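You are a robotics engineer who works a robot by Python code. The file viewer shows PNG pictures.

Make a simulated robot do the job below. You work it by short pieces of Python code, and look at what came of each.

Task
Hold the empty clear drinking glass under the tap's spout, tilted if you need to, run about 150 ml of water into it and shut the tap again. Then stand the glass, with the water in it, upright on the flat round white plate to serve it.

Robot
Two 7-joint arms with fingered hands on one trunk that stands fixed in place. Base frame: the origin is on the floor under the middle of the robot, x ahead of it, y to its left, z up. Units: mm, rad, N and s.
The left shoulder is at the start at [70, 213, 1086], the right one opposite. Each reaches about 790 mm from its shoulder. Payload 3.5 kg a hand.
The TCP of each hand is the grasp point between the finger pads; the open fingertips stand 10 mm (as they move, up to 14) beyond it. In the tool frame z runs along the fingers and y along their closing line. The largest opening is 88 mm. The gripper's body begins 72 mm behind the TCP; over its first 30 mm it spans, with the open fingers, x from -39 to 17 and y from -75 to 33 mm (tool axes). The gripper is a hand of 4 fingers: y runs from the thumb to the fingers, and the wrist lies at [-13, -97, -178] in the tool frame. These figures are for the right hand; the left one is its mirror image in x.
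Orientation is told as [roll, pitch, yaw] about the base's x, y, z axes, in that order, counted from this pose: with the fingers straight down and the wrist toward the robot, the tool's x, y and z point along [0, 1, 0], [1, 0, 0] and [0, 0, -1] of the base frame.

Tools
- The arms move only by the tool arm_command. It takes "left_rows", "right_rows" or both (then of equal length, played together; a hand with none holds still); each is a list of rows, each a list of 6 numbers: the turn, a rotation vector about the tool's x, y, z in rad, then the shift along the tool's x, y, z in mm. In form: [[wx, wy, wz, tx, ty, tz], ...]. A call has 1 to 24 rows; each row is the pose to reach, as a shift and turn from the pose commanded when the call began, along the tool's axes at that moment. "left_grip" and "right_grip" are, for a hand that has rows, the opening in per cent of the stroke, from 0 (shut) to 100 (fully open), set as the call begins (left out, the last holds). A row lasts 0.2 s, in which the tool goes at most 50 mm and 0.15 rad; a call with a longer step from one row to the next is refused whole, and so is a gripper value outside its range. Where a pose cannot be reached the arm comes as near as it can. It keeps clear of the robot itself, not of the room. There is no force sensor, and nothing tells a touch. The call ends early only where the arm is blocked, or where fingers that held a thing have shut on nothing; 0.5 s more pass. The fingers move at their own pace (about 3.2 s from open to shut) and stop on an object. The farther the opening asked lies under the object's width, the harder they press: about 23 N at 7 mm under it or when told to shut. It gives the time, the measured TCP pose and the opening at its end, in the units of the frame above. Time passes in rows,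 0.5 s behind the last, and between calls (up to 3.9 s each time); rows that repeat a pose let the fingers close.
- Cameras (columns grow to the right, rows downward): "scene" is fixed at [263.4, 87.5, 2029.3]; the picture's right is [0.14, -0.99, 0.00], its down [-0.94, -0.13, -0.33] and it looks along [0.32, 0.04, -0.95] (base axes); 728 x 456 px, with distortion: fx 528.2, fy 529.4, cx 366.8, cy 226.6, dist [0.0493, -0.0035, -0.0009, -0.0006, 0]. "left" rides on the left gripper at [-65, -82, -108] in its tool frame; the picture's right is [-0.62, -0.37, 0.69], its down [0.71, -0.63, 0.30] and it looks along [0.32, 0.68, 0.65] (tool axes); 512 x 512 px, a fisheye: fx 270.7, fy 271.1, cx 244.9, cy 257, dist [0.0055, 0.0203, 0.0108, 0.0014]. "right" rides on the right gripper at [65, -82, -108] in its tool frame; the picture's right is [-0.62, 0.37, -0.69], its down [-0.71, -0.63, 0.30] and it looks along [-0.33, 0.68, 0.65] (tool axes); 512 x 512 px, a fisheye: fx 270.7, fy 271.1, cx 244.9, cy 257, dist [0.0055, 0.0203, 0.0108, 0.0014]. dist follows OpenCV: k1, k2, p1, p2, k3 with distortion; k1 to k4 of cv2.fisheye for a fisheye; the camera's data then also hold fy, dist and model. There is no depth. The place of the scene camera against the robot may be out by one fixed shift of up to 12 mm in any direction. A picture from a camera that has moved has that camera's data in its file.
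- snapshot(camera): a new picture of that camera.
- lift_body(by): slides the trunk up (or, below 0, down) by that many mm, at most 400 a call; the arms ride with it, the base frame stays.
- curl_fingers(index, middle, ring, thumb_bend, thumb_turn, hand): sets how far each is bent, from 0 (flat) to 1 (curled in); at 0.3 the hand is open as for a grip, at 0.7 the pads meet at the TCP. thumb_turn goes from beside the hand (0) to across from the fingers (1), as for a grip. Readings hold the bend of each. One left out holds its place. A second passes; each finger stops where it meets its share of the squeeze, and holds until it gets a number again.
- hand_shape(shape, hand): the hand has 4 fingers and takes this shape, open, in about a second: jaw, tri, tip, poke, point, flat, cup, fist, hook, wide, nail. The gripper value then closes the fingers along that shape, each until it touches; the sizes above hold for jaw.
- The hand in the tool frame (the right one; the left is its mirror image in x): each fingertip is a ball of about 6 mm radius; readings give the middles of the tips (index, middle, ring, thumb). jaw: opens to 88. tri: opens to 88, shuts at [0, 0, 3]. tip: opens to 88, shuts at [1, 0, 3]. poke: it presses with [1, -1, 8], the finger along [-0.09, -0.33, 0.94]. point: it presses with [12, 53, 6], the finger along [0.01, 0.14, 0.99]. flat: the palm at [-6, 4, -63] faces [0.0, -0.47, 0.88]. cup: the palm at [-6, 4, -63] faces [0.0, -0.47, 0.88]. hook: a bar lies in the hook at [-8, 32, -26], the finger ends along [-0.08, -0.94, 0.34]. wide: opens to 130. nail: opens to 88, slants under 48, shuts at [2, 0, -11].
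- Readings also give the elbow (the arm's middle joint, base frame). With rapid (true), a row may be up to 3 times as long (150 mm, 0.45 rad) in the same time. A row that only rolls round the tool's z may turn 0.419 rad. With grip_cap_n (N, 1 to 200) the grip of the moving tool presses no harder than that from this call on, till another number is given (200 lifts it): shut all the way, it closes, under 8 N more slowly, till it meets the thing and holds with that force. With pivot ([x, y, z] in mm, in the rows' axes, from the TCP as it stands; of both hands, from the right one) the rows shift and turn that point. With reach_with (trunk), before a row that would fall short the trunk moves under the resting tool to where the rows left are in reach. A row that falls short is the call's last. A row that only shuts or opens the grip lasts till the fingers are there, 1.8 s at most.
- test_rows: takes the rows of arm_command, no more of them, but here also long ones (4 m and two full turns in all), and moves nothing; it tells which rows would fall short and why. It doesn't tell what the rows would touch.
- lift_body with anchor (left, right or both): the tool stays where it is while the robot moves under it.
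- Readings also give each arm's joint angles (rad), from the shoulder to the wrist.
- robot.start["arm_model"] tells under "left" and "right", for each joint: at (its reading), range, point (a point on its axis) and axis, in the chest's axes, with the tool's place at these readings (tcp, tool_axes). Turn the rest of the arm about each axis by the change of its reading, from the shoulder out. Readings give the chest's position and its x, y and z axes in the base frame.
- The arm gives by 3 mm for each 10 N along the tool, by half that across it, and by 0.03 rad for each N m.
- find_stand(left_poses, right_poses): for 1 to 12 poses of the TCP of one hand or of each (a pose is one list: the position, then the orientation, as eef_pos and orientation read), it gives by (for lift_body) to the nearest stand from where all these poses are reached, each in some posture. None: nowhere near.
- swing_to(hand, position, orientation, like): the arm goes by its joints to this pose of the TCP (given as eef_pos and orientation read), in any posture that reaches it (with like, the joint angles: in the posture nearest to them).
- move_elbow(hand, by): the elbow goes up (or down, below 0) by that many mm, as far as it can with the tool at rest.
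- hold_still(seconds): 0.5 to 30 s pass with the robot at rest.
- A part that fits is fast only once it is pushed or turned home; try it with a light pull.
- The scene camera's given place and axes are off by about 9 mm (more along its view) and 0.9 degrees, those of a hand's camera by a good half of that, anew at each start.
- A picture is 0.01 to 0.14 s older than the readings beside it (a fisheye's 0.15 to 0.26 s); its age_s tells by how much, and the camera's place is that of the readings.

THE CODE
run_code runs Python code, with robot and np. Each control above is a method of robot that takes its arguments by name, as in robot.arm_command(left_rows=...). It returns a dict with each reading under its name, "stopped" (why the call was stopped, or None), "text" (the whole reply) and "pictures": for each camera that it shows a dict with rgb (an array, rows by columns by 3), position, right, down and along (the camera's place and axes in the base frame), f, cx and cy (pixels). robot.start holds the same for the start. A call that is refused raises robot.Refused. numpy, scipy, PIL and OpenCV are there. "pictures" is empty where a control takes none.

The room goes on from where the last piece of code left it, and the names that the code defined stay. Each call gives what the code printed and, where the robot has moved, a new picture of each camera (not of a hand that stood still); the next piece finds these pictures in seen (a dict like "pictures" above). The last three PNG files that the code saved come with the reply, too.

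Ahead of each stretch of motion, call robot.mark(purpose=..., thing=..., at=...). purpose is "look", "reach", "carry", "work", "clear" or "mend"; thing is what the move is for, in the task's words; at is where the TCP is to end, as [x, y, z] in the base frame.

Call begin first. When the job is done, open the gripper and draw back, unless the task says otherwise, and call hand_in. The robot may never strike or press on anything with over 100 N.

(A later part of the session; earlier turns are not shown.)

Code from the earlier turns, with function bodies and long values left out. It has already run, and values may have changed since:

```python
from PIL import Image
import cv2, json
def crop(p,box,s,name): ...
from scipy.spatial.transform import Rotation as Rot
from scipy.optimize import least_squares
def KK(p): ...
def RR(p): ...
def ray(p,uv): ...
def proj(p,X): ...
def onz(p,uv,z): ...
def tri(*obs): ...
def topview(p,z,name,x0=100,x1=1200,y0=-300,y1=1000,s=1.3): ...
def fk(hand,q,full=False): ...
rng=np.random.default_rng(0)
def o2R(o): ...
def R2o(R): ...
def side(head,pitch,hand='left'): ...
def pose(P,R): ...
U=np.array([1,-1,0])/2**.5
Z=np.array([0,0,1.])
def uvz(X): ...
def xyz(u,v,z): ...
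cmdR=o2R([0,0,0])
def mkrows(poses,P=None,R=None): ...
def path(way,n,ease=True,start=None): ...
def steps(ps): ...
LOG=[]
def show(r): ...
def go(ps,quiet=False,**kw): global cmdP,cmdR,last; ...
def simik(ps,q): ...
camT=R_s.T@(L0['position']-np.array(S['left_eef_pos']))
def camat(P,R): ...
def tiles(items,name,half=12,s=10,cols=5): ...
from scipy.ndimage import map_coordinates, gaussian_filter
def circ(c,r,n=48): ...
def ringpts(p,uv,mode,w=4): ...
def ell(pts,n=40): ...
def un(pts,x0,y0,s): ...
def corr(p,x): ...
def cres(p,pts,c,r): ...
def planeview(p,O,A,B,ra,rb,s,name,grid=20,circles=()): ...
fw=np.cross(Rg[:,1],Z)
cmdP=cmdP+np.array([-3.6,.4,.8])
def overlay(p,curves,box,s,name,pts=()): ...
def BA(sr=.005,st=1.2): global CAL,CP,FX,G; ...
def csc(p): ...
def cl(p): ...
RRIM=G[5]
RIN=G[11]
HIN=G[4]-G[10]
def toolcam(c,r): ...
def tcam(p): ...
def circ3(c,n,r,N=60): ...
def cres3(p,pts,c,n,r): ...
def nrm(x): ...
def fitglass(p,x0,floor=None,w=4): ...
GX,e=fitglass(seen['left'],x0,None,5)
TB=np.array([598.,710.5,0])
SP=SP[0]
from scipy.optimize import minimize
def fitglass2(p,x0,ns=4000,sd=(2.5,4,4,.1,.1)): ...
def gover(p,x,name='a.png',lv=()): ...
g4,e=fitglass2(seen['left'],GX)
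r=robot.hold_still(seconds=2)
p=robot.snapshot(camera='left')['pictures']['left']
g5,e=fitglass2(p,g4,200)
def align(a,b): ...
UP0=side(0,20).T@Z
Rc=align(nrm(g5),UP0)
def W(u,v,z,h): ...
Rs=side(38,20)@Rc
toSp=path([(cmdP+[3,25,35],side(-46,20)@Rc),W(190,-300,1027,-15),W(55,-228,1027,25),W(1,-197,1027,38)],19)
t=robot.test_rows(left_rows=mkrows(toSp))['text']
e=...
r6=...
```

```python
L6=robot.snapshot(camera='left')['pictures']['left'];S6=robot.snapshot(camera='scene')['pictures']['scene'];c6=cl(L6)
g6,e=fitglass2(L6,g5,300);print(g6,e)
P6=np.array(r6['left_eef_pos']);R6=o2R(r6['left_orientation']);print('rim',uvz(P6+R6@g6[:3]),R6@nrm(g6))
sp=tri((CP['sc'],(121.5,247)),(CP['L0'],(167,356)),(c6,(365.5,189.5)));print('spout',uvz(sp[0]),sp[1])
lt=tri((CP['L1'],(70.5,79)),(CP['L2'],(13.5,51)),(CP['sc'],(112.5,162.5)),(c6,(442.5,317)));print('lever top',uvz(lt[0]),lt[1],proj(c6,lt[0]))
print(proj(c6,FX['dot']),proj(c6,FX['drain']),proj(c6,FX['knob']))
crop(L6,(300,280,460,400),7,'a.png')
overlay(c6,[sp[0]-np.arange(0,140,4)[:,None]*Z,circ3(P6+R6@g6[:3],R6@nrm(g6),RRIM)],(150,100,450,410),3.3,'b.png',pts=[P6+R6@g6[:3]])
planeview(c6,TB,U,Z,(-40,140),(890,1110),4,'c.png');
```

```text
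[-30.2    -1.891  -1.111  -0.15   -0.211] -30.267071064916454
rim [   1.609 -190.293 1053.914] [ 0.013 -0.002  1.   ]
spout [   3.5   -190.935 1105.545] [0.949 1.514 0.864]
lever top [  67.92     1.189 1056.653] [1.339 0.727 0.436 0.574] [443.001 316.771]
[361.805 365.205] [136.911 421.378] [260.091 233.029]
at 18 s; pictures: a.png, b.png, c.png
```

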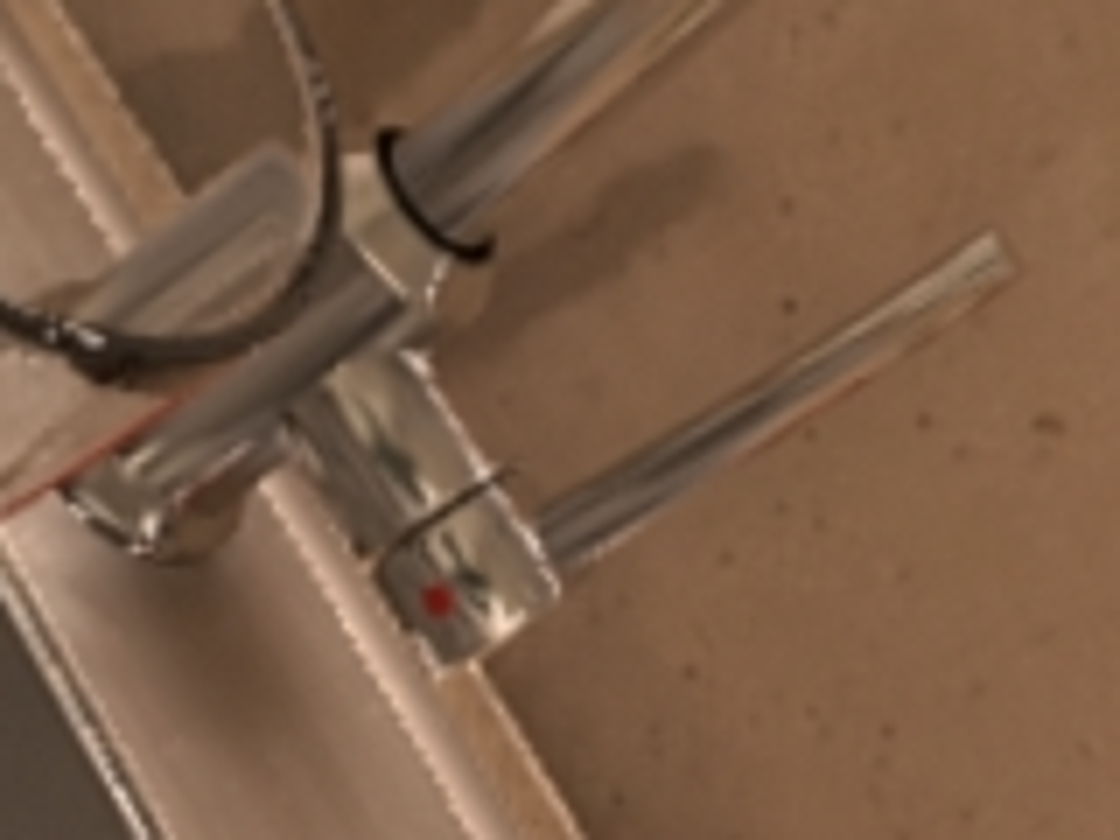

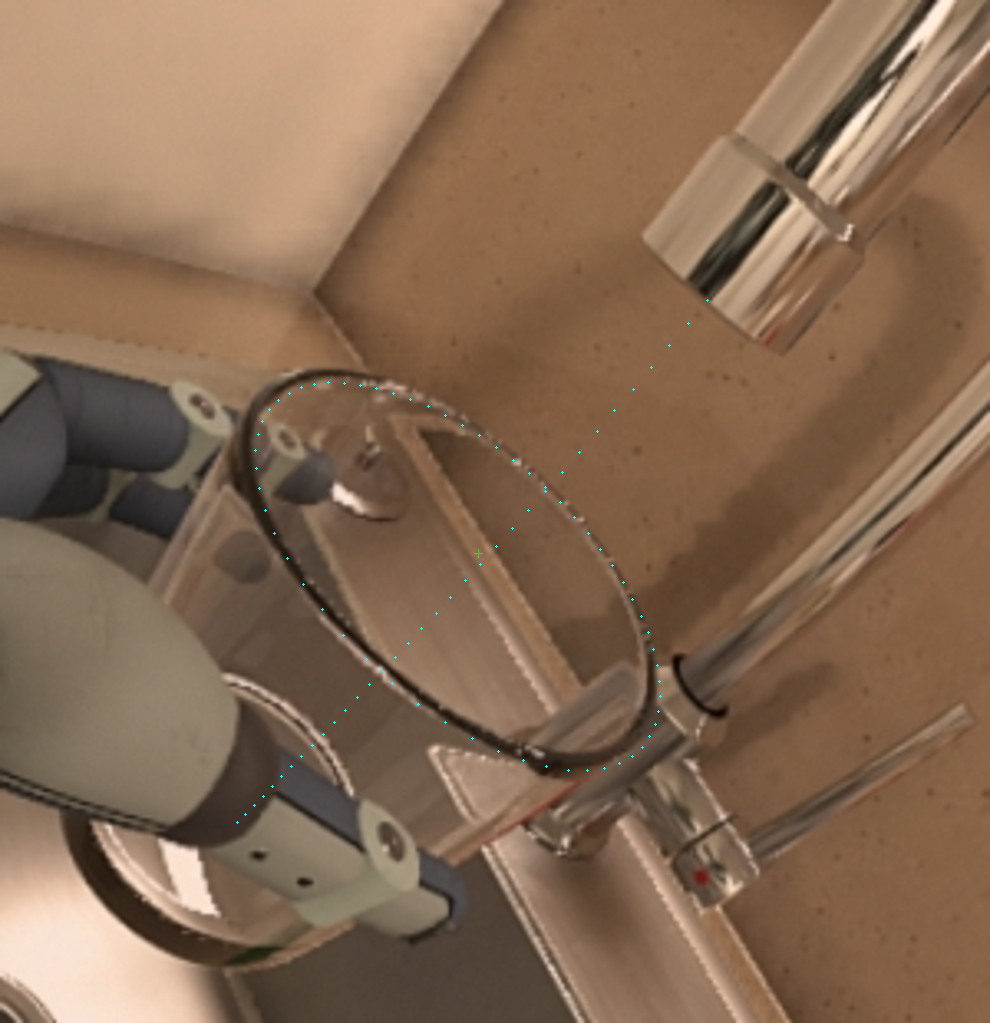

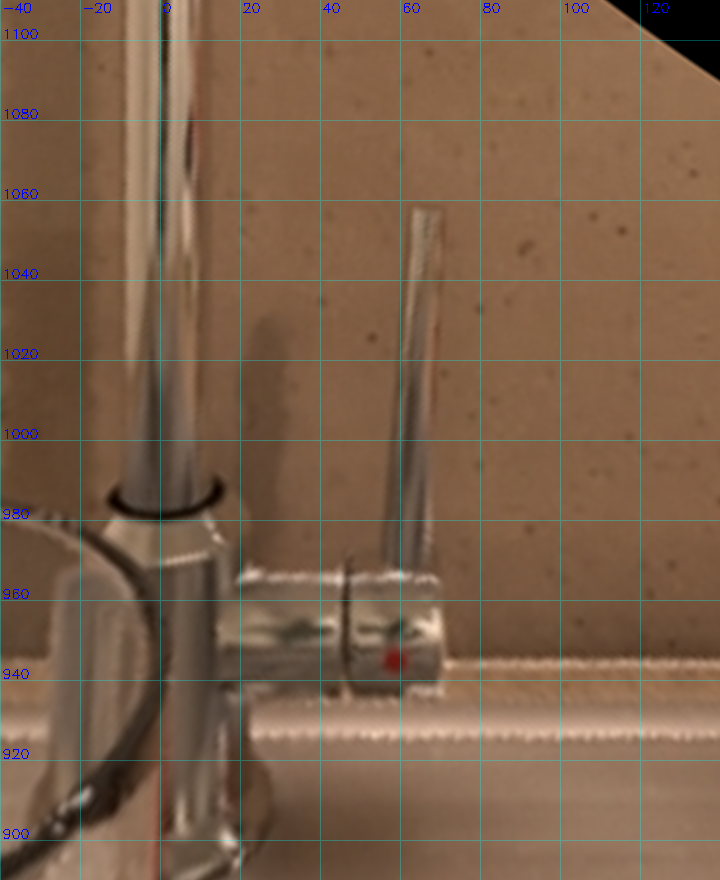

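```python
SP=sp[0];FILL=(cmdP.copy(),cmdR.copy())
RT=np.array([27.4,81.1,-20.1])
def WT(u,v,z,h=5):
    R=side(h,20)@Rc;return (xyz(u,v,z)-R@RT,R)
print(uvz(WT(50,4,1045)[0]))
VIA=[W(30,-219,1029,38),W(62,-228,1032,37),W(100,-208,1040,33),W(124,-175,1050,24),W(133,-115,1068,9)]
toLv=path(VIA+[WT(50,-25,1045)],13)
print(steps(toLv));t=robot.test_rows(left_rows=mkrows(toLv+[WT(50,5,1045),WT(90,5,1045)]))['text'];print(t)
for (P,R),(q,pts,e) in zip(toLv,simik(toLv,r6['left_joint angles'])):
    d=SP-P;print(uvz(P).round(),'ring',uvz(P+R@RT).round(),'idx',uvz(P+R@[-10,45,4]).round(),'cam',uvz(P+R@camT).round(),uvz(pts[3]).round(),uvz(pts[4]).round(),uvz(pts[5]).round(),uvz(pts[6]).round(),round(e,1))
if t.startswith('every'):
    robot.mark(purpose='reach',thing='tap lever',at=WT(50,4,1045)[0].round().tolist())
    r7=go(toLv)
```

```text
[ 125.317  -26.85  1078.281]
(np.float64(28.63963682187324), 0.09260632613024324)
every row is in reach
left fingertips at the last pose, as now bent (base frame): [[700.0, 622.0, 1081.0], [697.0, 619.0, 1060.0], [667.0, 652.0, 1045.0], [702.0, 537.0, 1073.0]]
[   9. -205. 1027.] ring [ -71. -220.  994.] idx [ -35. -193. 1030.] cam [  68. -306. 1123.] [ 110. -550. 1286.] [ 127. -436. 1096.] [  78. -392. 1066.] [  52. -345. 1052.] 0.0
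[  27. -217. 1029.] ring [ -53. -232.  995.] idx [ -17. -205. 1031.] cam [  86. -318. 1124.] [ 122. -562. 1288.] [ 144. -451. 1095.] [  96. -404. 1067.] [  70. -358. 1054.] 0.0
[  54. -228. 1031.] ring [ -26. -242.  998.] idx [   9. -215. 1034.] cam [ 112. -330. 1127.] [ 136. -575. 1288.] [ 166. -466. 1095.] [ 120. -416. 1070.] [  95. -369. 1056.] 0.0
[  78. -222. 1035.] ring [  -2. -234. 1002.] idx [  34. -209. 1038.] cam [ 133. -326. 1131.] [ 142. -580. 1286.] [ 182. -465. 1098.] [ 140. -412. 1074.] [ 116. -364. 1060.] 0.0
[ 101. -207. 1040.] ring [  20. -215. 1007.] idx [  58. -191. 1043.] cam [ 151. -313. 1136.] [ 142. -578. 1285.] [ 191. -455. 1105.] [ 152. -399. 1079.] [ 131. -350. 1065.] 0.0
[ 115. -189. 1046.] ring [  34. -191. 1012.] idx [  73. -170. 1048.] cam [ 156. -299. 1141.] [ 135. -573. 1286.] [ 187. -441. 1114.] [ 151. -385. 1084.] [ 134. -335. 1070.] 0.0
[ 125. -172. 1051.] ring [  44. -166. 1018.] idx [  85. -149. 1054.] cam [ 157. -285. 1147.] [ 125. -566. 1289.] [ 176. -426. 1123.] [ 144. -371. 1090.] [ 131. -319. 1076.] 0.0
[ 131. -155. 1057.] ring [  51. -142. 1023.] idx [  93. -128. 1059.] cam [ 151. -270. 1152.] [ 110. -558. 1293.] [ 158. -409. 1134.] [ 131. -354. 1095.] [ 123. -301. 1082.] 0.0
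[ 133. -136. 1063.] ring [  54. -115. 1029.] idx [  97. -106. 1065.] cam [ 143. -252. 1158.] [  94. -549. 1295.] [ 135. -388. 1145.] [ 115. -334. 1101.] [ 112. -281. 1087.] 0.0
[ 133. -115. 1068.] ring [  56.  -89. 1035.] idx [ 100.  -83. 1071.] cam [ 136. -232. 1164.] [  81. -538. 1292.] [ 115. -366. 1152.] [ 102. -312. 1107.] [ 103. -259. 1093.] 0.0
[ 131.  -90. 1073.] ring [  55.  -62. 1040.] idx [  99.  -57. 1076.] cam [ 129. -207. 1169.] [  72. -524. 1283.] [ 100. -342. 1156.] [  93. -286. 1112.] [  95. -233. 1098.] 0.0
[ 128.  -68. 1077.] ring [  52.  -37. 1043.] idx [  97.  -34. 1079.] cam [ 123. -185. 1172.] [  65. -511. 1273.] [  88. -321. 1158.] [  85. -262. 1115.] [  88. -209. 1101.] 0.0
[ 125.  -56. 1078.] ring [  50.  -25. 1045.] idx [  94.  -22. 1081.] cam [ 120. -173. 1174.] [  61. -504. 1266.] [  83. -310. 1158.] [  81. -250. 1117.] [  85. -197. 1103.] 0.0
t 20.8 stop None P [647.7, 582.3, 1077.3] err [ 0.58  -0.096 -0.981] rot err [ 0.005  0.002 -0.001] gap 70.2 
 bend [0.34, 0.34, 0.0, 0.04, 1.0] tips [[-10.2, 44.8, 4.0], [10.8, 44.9, 4.8], [27.4, 81.1, -20.1], [10.6, -38.8, 3.1]] 
 q [2.381, 0.307, -0.51, 1.421, 0.101, 0.375, 1.765] elbow [279.0, 315.9, 1268.4] chest [4.1, 0.5, 1085.9]
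at 21 s; pictures: scene, left
```

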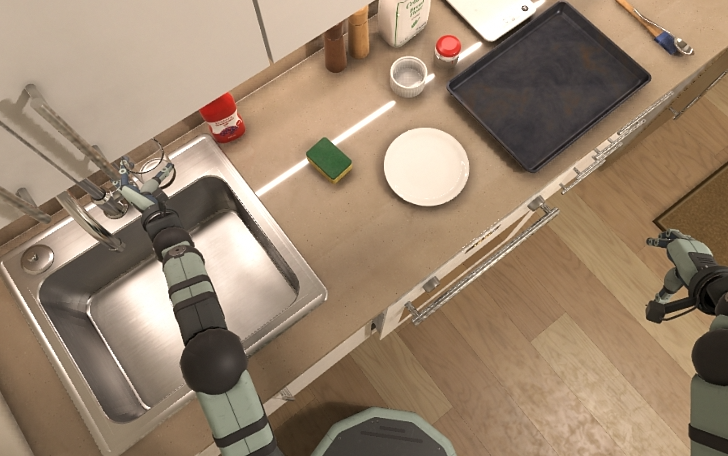

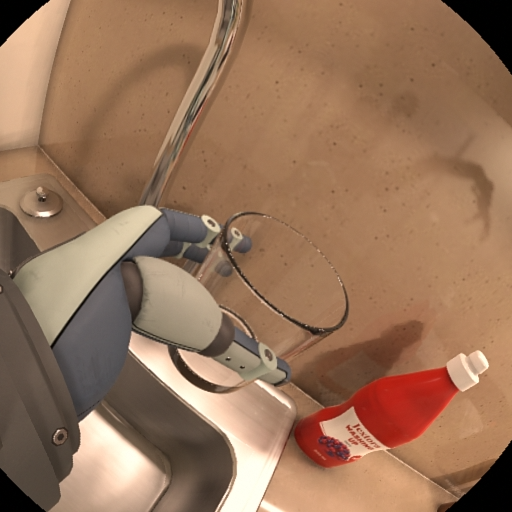

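```python
def snap(c): return robot.snapshot(camera=c)['pictures'][c]
def avg(c,n=6):
    ps=[snap(c) for i in range(n)];o=dict(ps[-1]);o['rgb']=np.mean([np.array(p['rgb'],float) for p in ps],0);return o
S7=avg('scene');L7=snap('left')
def PR(r): return np.array(r['left_eef_pos']),o2R(r['left_orientation'])
def tipsW(r): P,R=PR(r);return P+np.array(r['left_fingertips'])@R.T
LEV=np.array([xyz(62+5.5*t,1*t,967+90*t) for t in np.linspace(0,1,10)])
STREAM=SP-np.arange(0,370,10)[:,None]*Z
print(uvz(tipsW(r7)))
overlay(csc(S7),[LEV,STREAM],(85,130,215,310),6,'a.png',pts=tipsW(r7))
overlay(cl(L7),[LEV,np.array([xyz(0,0,z) for z in range(980,1200,10)])],(100,130,280,300),5,'b.png',pts=tipsW(r7))
crop(S7,(95,145,165,215),14,'c.png')
```

```text
[[  95.245  -21.074 1080.152]
 [  94.882  -25.696 1059.654]
 [  50.648  -24.349 1043.922]
 [ 156.52   -81.047 1071.723]]
at 21 s; pictures: a.png, b.png, c.png
```

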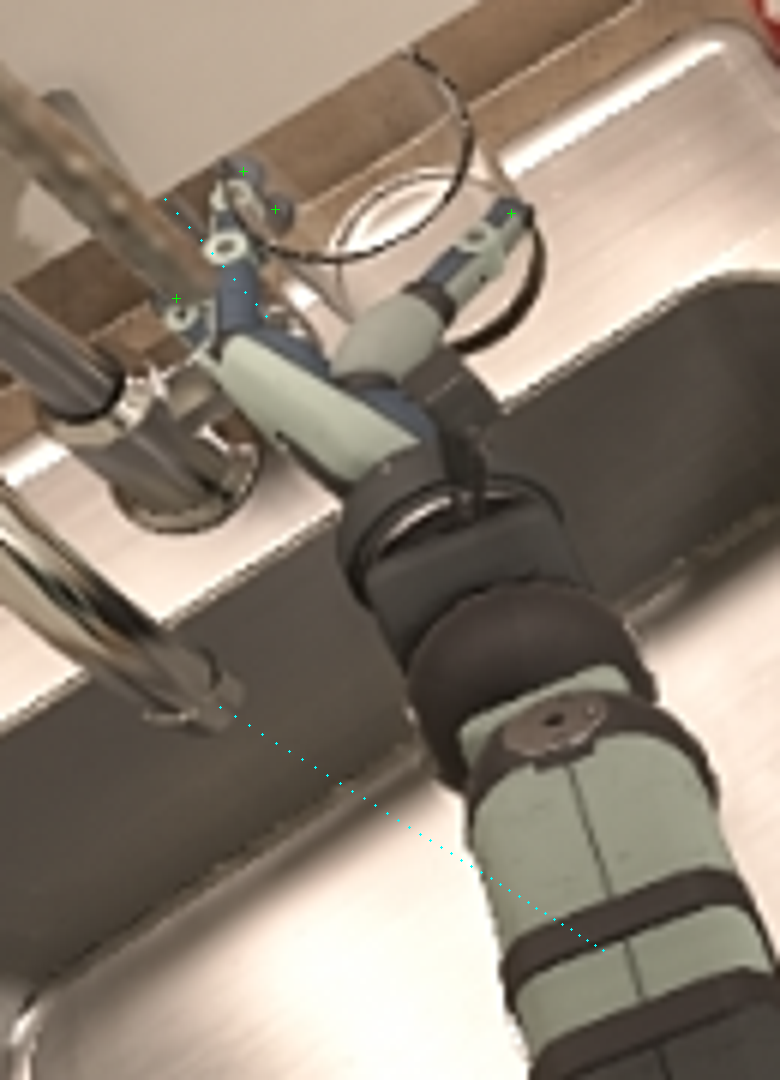

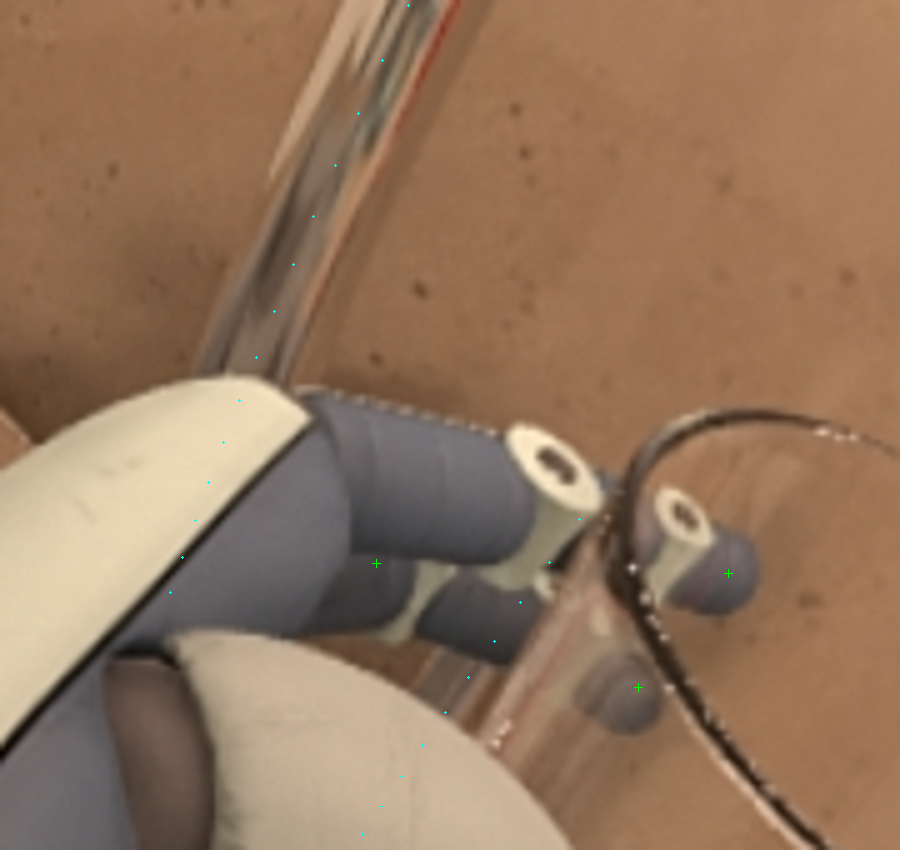

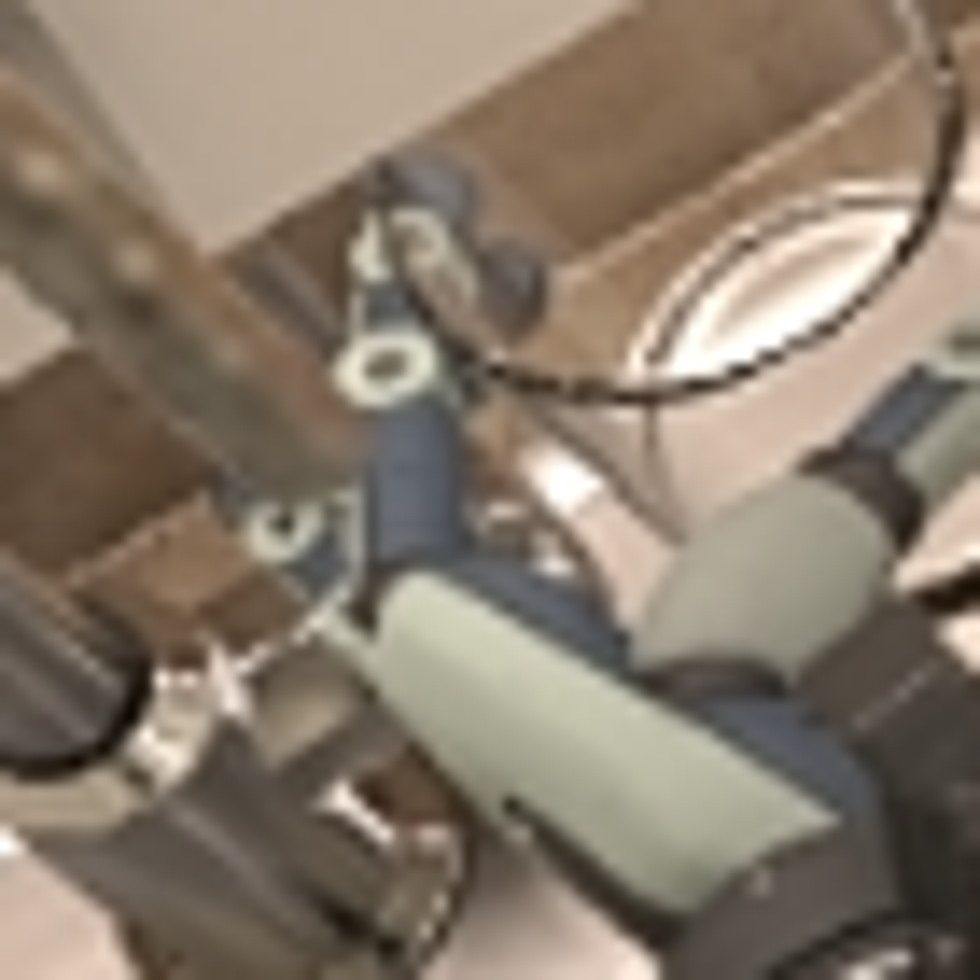

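```python
cs=csc(S7)
a0=proj(cs,SP-12*Z);a1=proj(cs,SP-215*Z);dl=(a1-a0);nl=np.array([dl[1],-dl[0]])/np.linalg.norm(dl)
def strip(p):
    g=np.array(p['rgb'],float).mean(2);t=np.linspace(0,1,40)[:,None,None];s=np.arange(-8,8.1,1)[None,:,None]
    uv=a0+t*dl+s*nl;return np.log(map_coordinates(g,(uv[...,1],uv[...,0]),order=1)+5)
def streamsig(p,ref):
    d=strip(p)-strip(ref);out=[]
    for part in (d[:20],d[26:]):
        m=part.mean(0);rid=m[3:-3]-(m[:-6]+m[6:])/2;out.append(abs(rid[1:-1]).max())
    return np.array(out)
def levview(p,name=None): return planeview(csc(p),TB,U,Z,(30,110),(1015,1075),7,name,grid=10)
def toFill():
    P=uvz(cmdP+cmdR@RT)
    return path([WT(P[0]-2,-22,1045)]+VIA[::-1]+[FILL],10)
robot.mark(purpose='work',thing='tap lever, open a little',at=WT(60,4,1045)[0].round().tolist())
r8=go(path([WT(48,-8,1045),WT(48.5,4,1045)],3))
REF=avg('scene',5);print('noise',[streamsig(snap('scene'),REF).round(3) for i in range(4)],streamsig(S7,REF))
print(steps(toFill()),robot.test_rows(left_rows=mkrows(toFill()))['text'][:40])
r9=go(path([WT(58,4,1045)],3));print(uvz(tipsW(r9))[2])
S9=snap('scene');sg=streamsig(S9,REF);print(sg)
if sg[0]>.06:
    robot.mark(purpose='carry',thing='drinking glass, to under the spout',at=FILL[0].round().tolist());go(toFill())
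Image.fromarray(np.hstack([levview(REF),levview(S9)])).save('a.png')
crop(S9,(85,130,215,310),6,'b.png')
```

```text
t 22.1 stop None P [667.7, 604.3, 1077.6] err [ 1.134  0.338 -0.681] rot err [ 0.004  0.002 -0.001] gap 70.2 
 bend [0.34, 0.34, 0.0, 0.04, 1.0] tips [[-10.2, 44.8, 4.0], [10.8, 44.9, 4.8], [27.4, 81.1, -20.1], [10.6, -38.8, 3.1]] 
 q [2.299, 0.363, -0.497, 1.239, 0.079, 0.291, 1.751] elbow [289.0, 329.4, 1247.0] chest [4.1, 0.6, 1085.9]
noise [array([0.002, 0.002]), array([0.003, 0.002]), array([0.002, 0.002]), array([0.008, 0.002])] [0.005 0.105]
(np.float64(40.33820755326012), 0.13881548718683573) every row is in reach
left fingertips at
t 23.7 stop None P [674.2, 598.1, 1077.2] err [ 0.917  0.855 -1.081] rot err [0.002 0.003 0.001] gap 70.2 
 bend [0.34, 0.34, 0.0, 0.02, 1.0] tips [[-10.2, 44.8, 4.0], [10.8, 44.9, 4.8], [28.5, 81.9, -21.3], [10.6, -38.8, 3.1]] 
 q [2.286, 0.349, -0.48, 1.227, 0.103, 0.279, 1.761] elbow [294.2, 327.4, 1245.7] chest [3.9, 1.0, 1085.9]
[  56.617    4.739 1043.086]
[0.006 0.069]
at 24 s; pictures: scene, left, a.png, b.png
```

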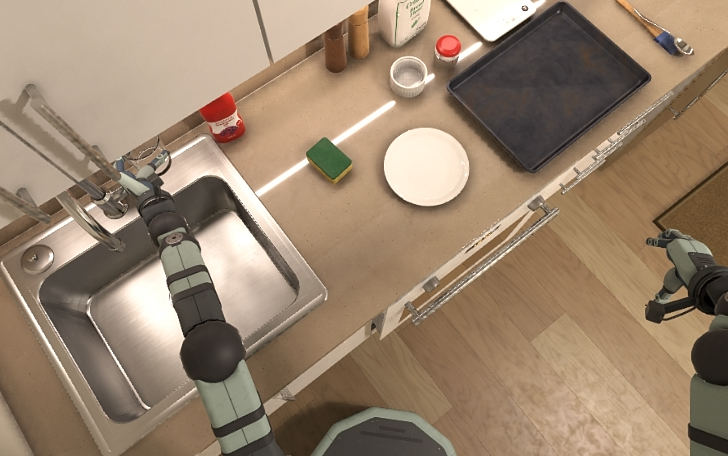

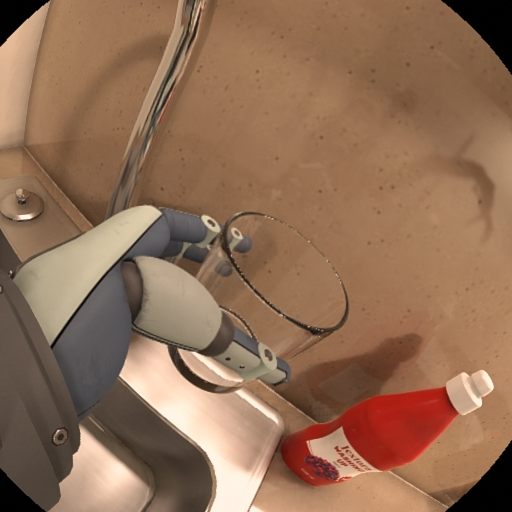

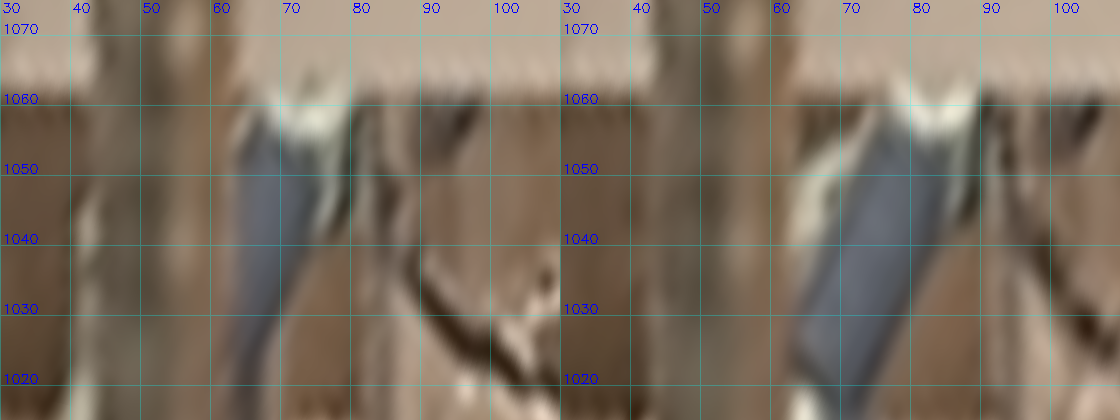

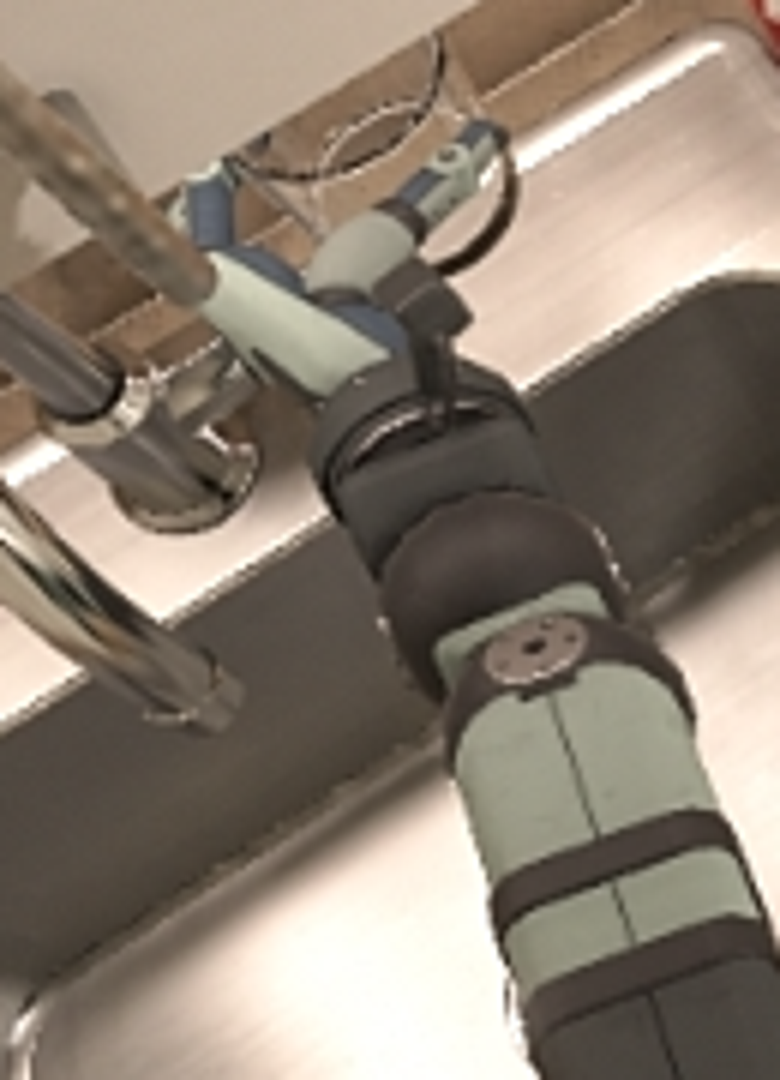

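```python
ims=[];Ls=[seen['left']];flow=False
for uu in (60,62,64):
    r=go([WT(uu,4,1045)],quiet=True);P,R=PR(r);tp=np.array(r['left_fingertips'][2])
    Sx=snap('scene');sg=streamsig(Sx,REF)
    print(uu,r['clock'],'tip',uvz(tipsW(r))[2],'defl',tp-RT,'roterr',Rot.from_matrix(cmdR.T@R).as_rotvec(),'sig',sg)
    if sg[0]>.02:
        flow=True;robot.mark(purpose='carry',thing='drinking glass, to under the spout',at=FILL[0].round().tolist());rF=go(toFill());break
    Ls.append(snap('left'))
    if np.linalg.norm(tp-RT)>4.5 or uu-uvz(tipsW(r))[2][0]>4.8: break
crop(Sx,(85,130,215,310),6,'b.png')
Image.fromarray(np.hstack([overlay(cl(p),[LEV],(150,215,220,285),5,None) for p in Ls])).save('a.png')
```

```text
60 24.4 tip [  55.485    4.332 1043.422] defl [ 0.8  3.1 -2.8] roterr [ 0.001  0.005 -0.003] sig [0.009 0.094]
62 24.9 tip [  57.122    6.191 1046.026] defl [-1.5  0.4 -1.3] roterr [-0.005  0.006 -0.003] sig [0.006 0.093]
at 25 s; pictures: scene, b.png, a.png
```

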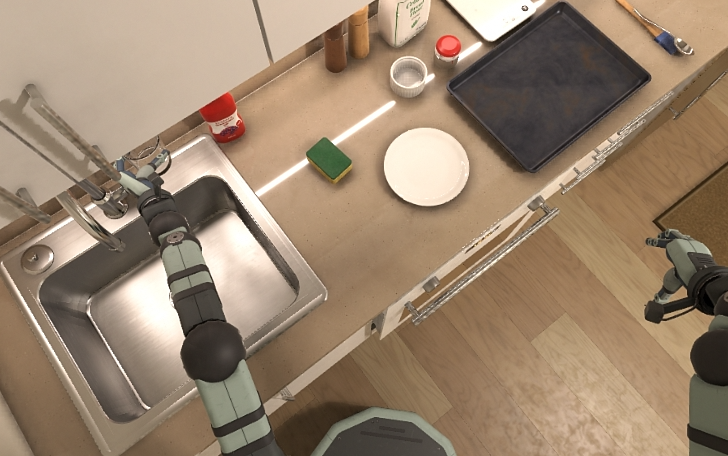

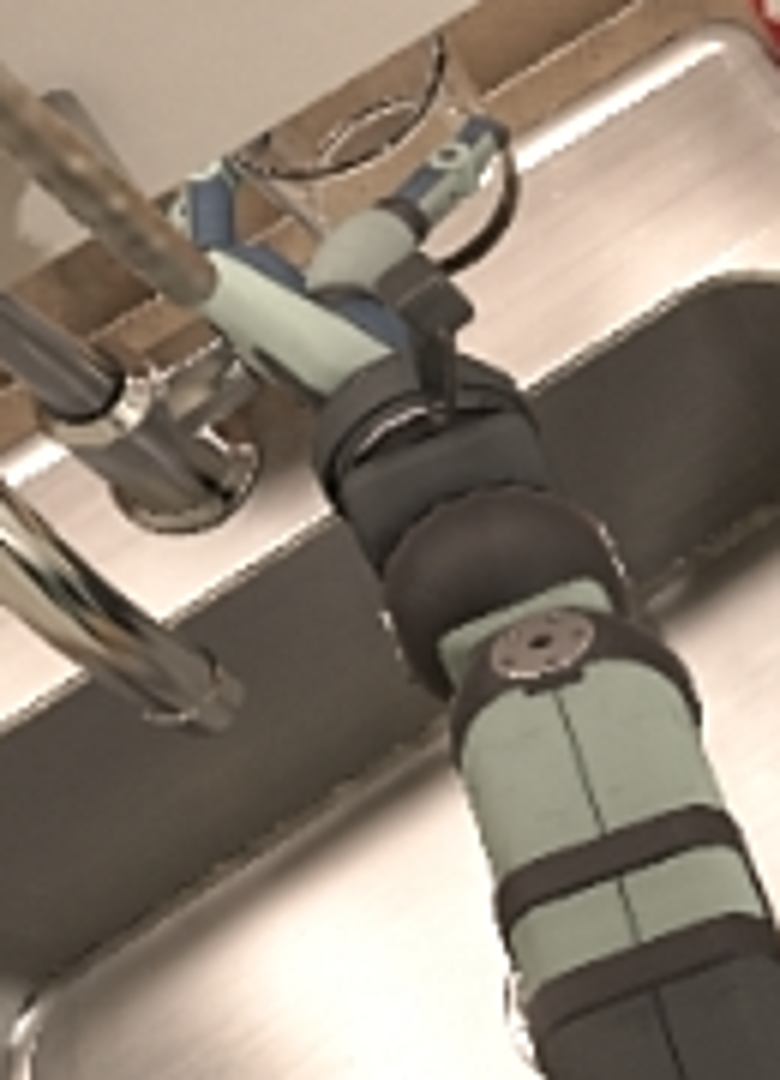

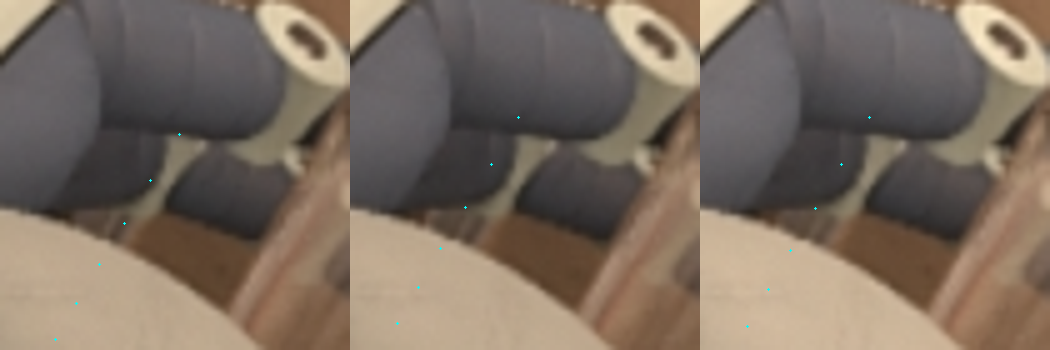

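```python
for r,uu in zip(LOG[-4:],(48.5,58,60,62)):
    P,R=PR(r);Pc,Rcm=WT(uu,4,1045);print(uu,'P err uvz',uvz(P)-uvz(Pc),'rigid tip',uvz(P+R@RT),'rot world',Rot.from_matrix(R@Rcm.T).as_rotvec(),r['left_joint angles'],r['left_bend'],r['left_fingertips'][1:3])
def relpose(pa,pb):
    ga,gb=[cv2.cvtColor(np.array(p['rgb']).astype(np.uint8),cv2.COLOR_RGB2GRAY) for p in (pa,pb)]
    m=np.zeros_like(ga);m[20:200,215:420]=255;m[200:340,360:500]=255;m[180:225,0:50]=255;m[130:160,10:50]=255;m[390:490,285:490]=255;m[60:190,60:115]=255
    a=cv2.goodFeaturesToTrack(cv2.GaussianBlur(ga,(0,0),1),80,.003,8,mask=m);b,st,er=cv2.calcOpticalFlowPyrLK(ga,gb,a,None,winSize=(21,21))
    return a[:,0],b[:,0]-a[:,0]
for k in (1,2):
    a,d=relpose(Ls[0],Ls[k]);sel=(a[:,1]<200)&(a[:,0]>200)&(a[:,0]<330);print(k,'wall shift px',np.median(d[sel],0),sel.sum())
Lx=avg('left',4);a,d=relpose(Ls[0],Lx);print(np.median(d[sel],0))
def enh(p):
    im=np.array(p['rgb'],float)[245:272,155:195];im=np.clip((im-50)*3,0,255).astype(np.uint8);return cv2.resize(im,None,fx=12,fy=12,interpolation=cv2.INTER_CUBIC)
Image.fromarray(np.vstack([enh(p) for p in Ls[:2]+[Lx]])).save('a.png')
```

```text
48.5 P err uvz [ 0.564  1.041 -0.681] rigid tip [  49.202    5.274 1044.222] rot world [-0.002  0.001 -0.004] [2.299, 0.363, -0.497, 1.239, 0.079, 0.291, 1.751] [0.34, 0.34, 0.0, 0.04, 1.0] [[10.8, 44.9, 4.8], [27.4, 81.1, -20.1]]
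58 P err uvz [ 0.044  1.253 -1.081] rigid tip [  58.053    5.364 1044.002] rot world [ 0.     0.003 -0.002] [2.286, 0.349, -0.48, 1.227, 0.103, 0.279, 1.761] [0.34, 0.34, 0.0, 0.02, 1.0] [[10.8, 44.9, 4.8], [28.5, 81.9, -21.3]]
60 P err uvz [-0.33   0.617 -0.881] rigid tip [  59.69     4.558 1044.021] rot world [-0.003  0.004 -0.002] [2.286, 0.346, -0.476, 1.223, 0.106, 0.274, 1.763] [0.34, 0.34, 0.0, 0.02, 1.0] [[10.8, 44.9, 4.8], [28.2, 84.2, -22.9]]
62 P err uvz [-3.532  3.091 -0.681] rigid tip [  58.214    6.497 1044.349] rot world [-0.002  0.006  0.005] [2.281, 0.346, -0.473, 1.218, 0.115, 0.271, 1.766] [0.34, 0.34, 0.0, 0.01, 1.0] [[10.8, 44.9, 4.8], [25.9, 81.5, -21.4]]
1 wall shift px [0.37  1.346] 9
2 wall shift px [-38.852  -9.721] 9
[-28.218   6.255]
at 25 s; pictures: a.png
```

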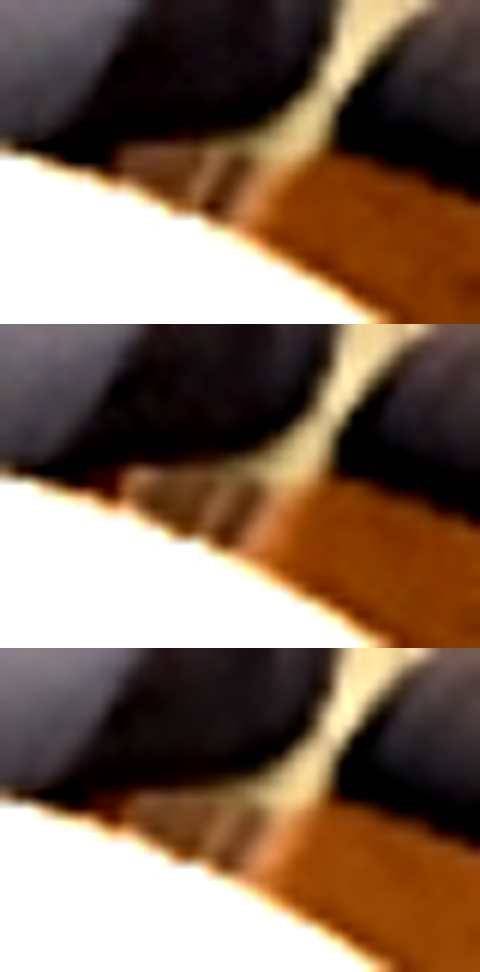

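```python
def shift(pa,pb,box):
    ga,gb=[np.array(p['rgb'],float).mean(2) for p in (pa,pb)];ga=gaussian_filter(ga,.7);gb=gaussian_filter(gb,.7)
    x0,y0,x1,y1=box;Y,X=np.mgrid[y0:y1,x0:x1];A=ga[y0:y1,x0:x1];A=(A-A.mean())/A.std()
    def f(d):
        B=map_coordinates(gb,(Y+d[1],X+d[0]),order=1,mode='nearest');return ((B-B.mean())/B.std()-A).ravel()
    d0=min([(i,j) for i in range(-12,13,1) for j in range(-12,13,1)],key=lambda d:(f(d)**2).sum())
    return least_squares(f,np.array(d0)+.01).x
def duv(px,d,z): return (uvz(onz(cs,np.array(px)+d,z))-uvz(onz(cs,px,z)))[:2]
Sx=avg('scene',4)
for n,p in (('58',S9),('62',Sx)):
    print(n,'handback',duv((130,184),shift(REF,p,(122,178,138,192)),1100),'thumb',duv((155,160),shift(REF,p,(146,155,160,168)),1080),'wrist',duv((170,240),shift(REF,p,(160,230,182,246)),1170))
for k,p in enumerate(Ls[1:2]+[Lx]):
    print(k,'knob',shift(Ls[0],p,(3,185,45,222)),'cap',shift(Ls[0],p,(445,370,495,415)),'riser',shift(Ls[0],p,(110,150,150,195)),'wall',shift(Ls[0],p,(200,60,300,180)))
```

```text
58 handback [9.29  0.465] thumb [ 9.088 -0.016] wrist [ 9.92  -0.734]
62 handback [10.083  0.751] thumb [9.75  0.738] wrist [11.894 -0.601]
0 knob [1.029 0.791] cap [0.094 1.551] riser [0.897 0.514] wall [0.44  1.293]
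1 knob [ 1.739 -0.142] cap [0.829 1.788] riser [ 1.898 -0.671] wall [1.494 0.677]
at 25 s; pictures: none, as the robot has not moved
```

```python
def toFill():
    P=uvz(cmdP+cmdR@RT)
    a=WT(50,P[1],1045)
    return [a]+path([WT(50,P[1]-30,1045)]+VIA[::-1]+[FILL],10,start=a)
Ls=[Lx]
for vv in (1.5,-1):
    r=go([WT(61.5,vv,1045)],quiet=True);P,R=PR(r);tp=np.array(r['left_fingertips'][2])
    Sx=snap('scene');sg=streamsig(Sx,REF)
    print(vv,r['clock'],'tip',uvz(tipsW(r))[2],'defl',tp-RT,'roterr',Rot.from_matrix(cmdR.T@R).as_rotvec(),'sig',sg)
    if sg[0]>.02:
        flow=True;robot.mark(purpose='carry',thing='drinking glass, to under the spout',at=FILL[0].round().tolist());rF=go(toFill());break
    Ls.append(snap('left'))
    print('handback',duv((130,184),shift(REF,Sx,(122,178,138,192)),1100))
crop(Sx,(85,130,215,310),6,'b.png')
Image.fromarray(np.vstack([enh(p) for p in Ls])).save('a.png')
```

```text
1.5 25.6 tip [  57.064    3.772 1043.761] defl [ 0.8  3.1 -2.3] roterr [0.    0.003 0.002] sig [0.004 0.135]
handback [11.738 -0.25 ]
-1 26.3 tip [  57.164    0.324 1043.024] defl [ 0.9  1.1 -0.6] roterr [-0.002  0.002  0.004] sig [0.005 0.096]
handback [11.107 -4.073]
at 26 s; pictures: scene, left, b.png, a.png
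```

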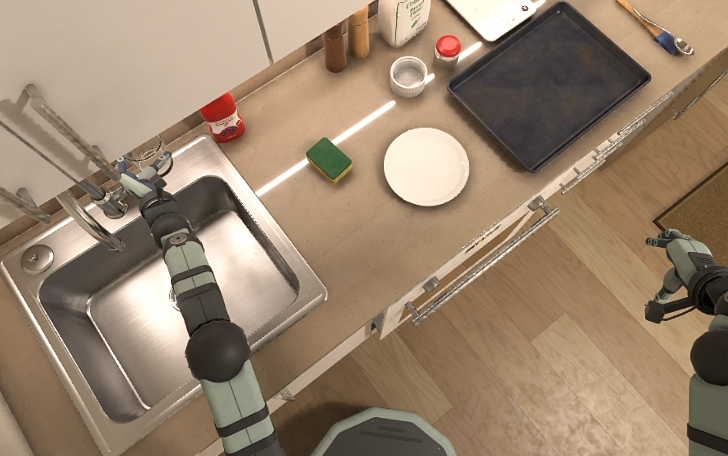

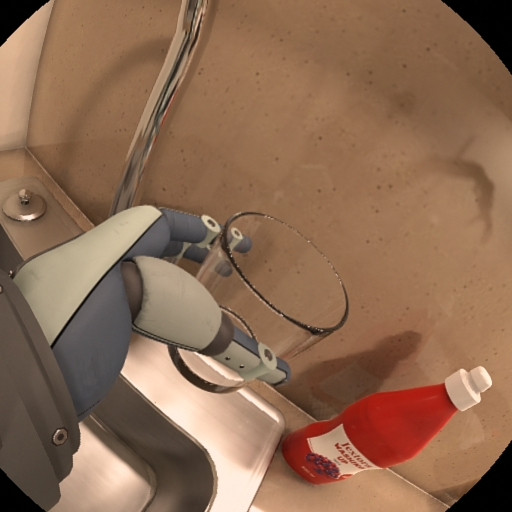

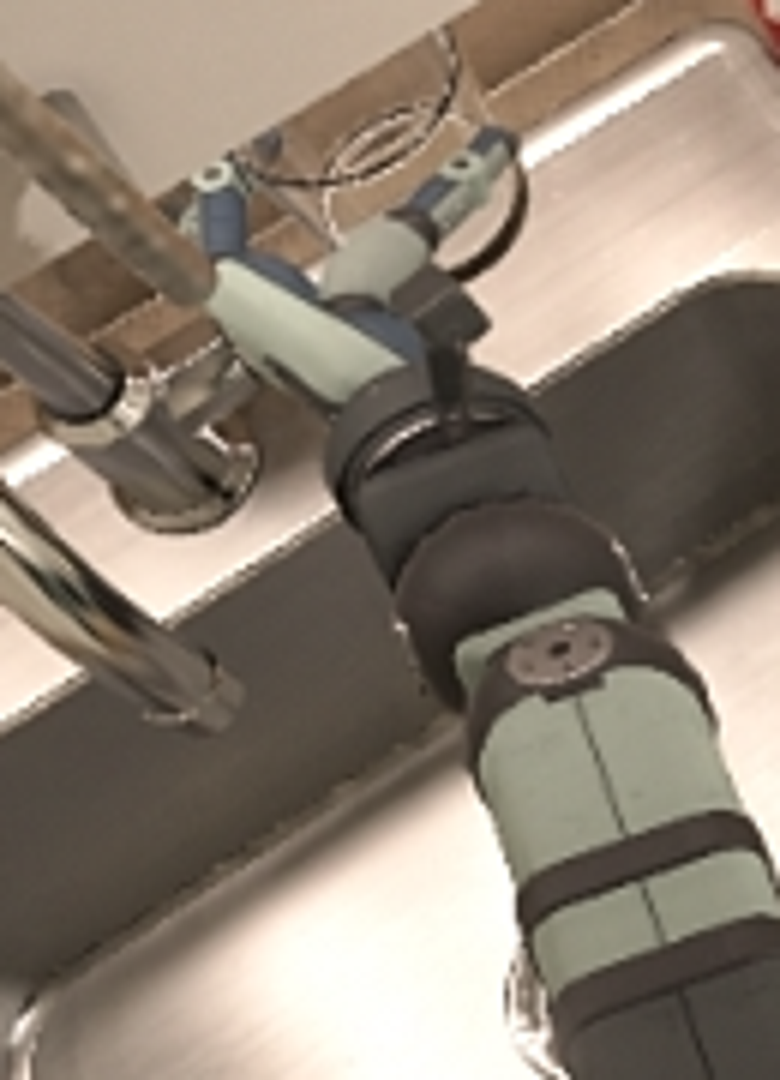

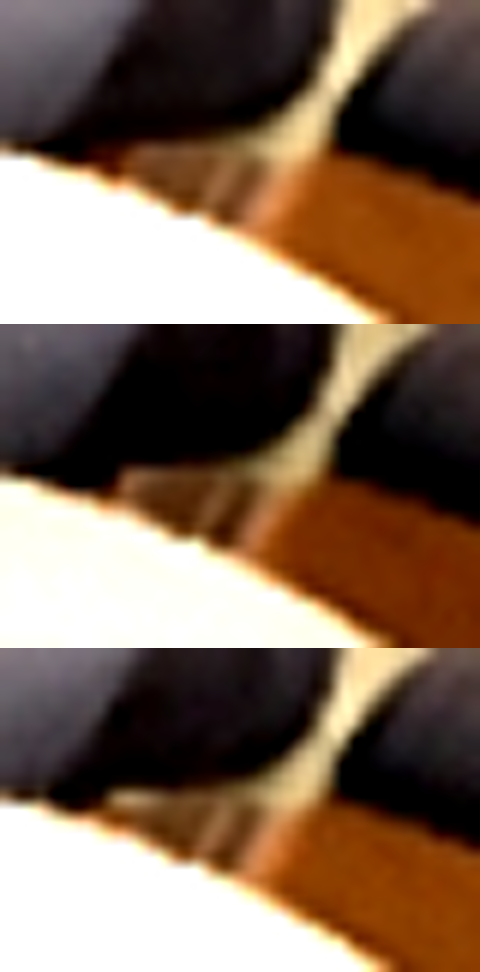

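```python
Ls=[seen['left']]
for vv in (-3,-5,-7,-9):
    r=go([WT(61.5,vv,1045)],quiet=True);P,R=PR(r);tp=np.array(r['left_fingertips'][2])
    Sx=snap('scene');sg=streamsig(Sx,REF)
    print(vv,r['clock'],'tip',uvz(tipsW(r))[2],'defl',tp-RT,'roterr',Rot.from_matrix(cmdR.T@R).as_rotvec(),'sig',sg)
    if sg[0]>.02:
        flow=True;robot.mark(purpose='carry',thing='drinking glass, to under the spout',at=FILL[0].round().tolist());rF=go(toFill());break
    Ls.append(snap('left'))
    print('handback',duv((130,184),shift(REF,Sx,(122,178,138,192)),1100))
crop(Sx,(85,130,215,310),6,'b.png')
Image.fromarray(np.vstack([enh(p)[60:280] for p in Ls])).save('a.png')
```

```text
-3 26.9 tip [  59.784   -1.61  1044.179] defl [1.2 0.6 0.3] roterr [-0.005  0.004  0.002] sig [0.005 0.079]
handback [12.094 -6.171]
-5 27.6 tip [  63.143   -3.973 1043.917] defl [1.4 0.2 2. ] roterr [-0.002  0.004  0.001] sig [0.006 0.075]
handback [14.452 -9.198]
-7 28.4 tip [  66.94    -4.886 1045.629] defl [-1.5 -0.7  2.5] roterr [ 0.006  0.003 -0.004] sig [0.006 0.073]
handback [ 16.006 -11.616]
-9 29.7 tip [  59.782   -8.519 1045.156] defl [ 0.   3.1 -2.2] roterr [ 0.005  0.001 -0.002] sig [0.008 0.072]
handback [ 14.072 -13.342]
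at 30 s; pictures: scene, left, b.png, a.png
```

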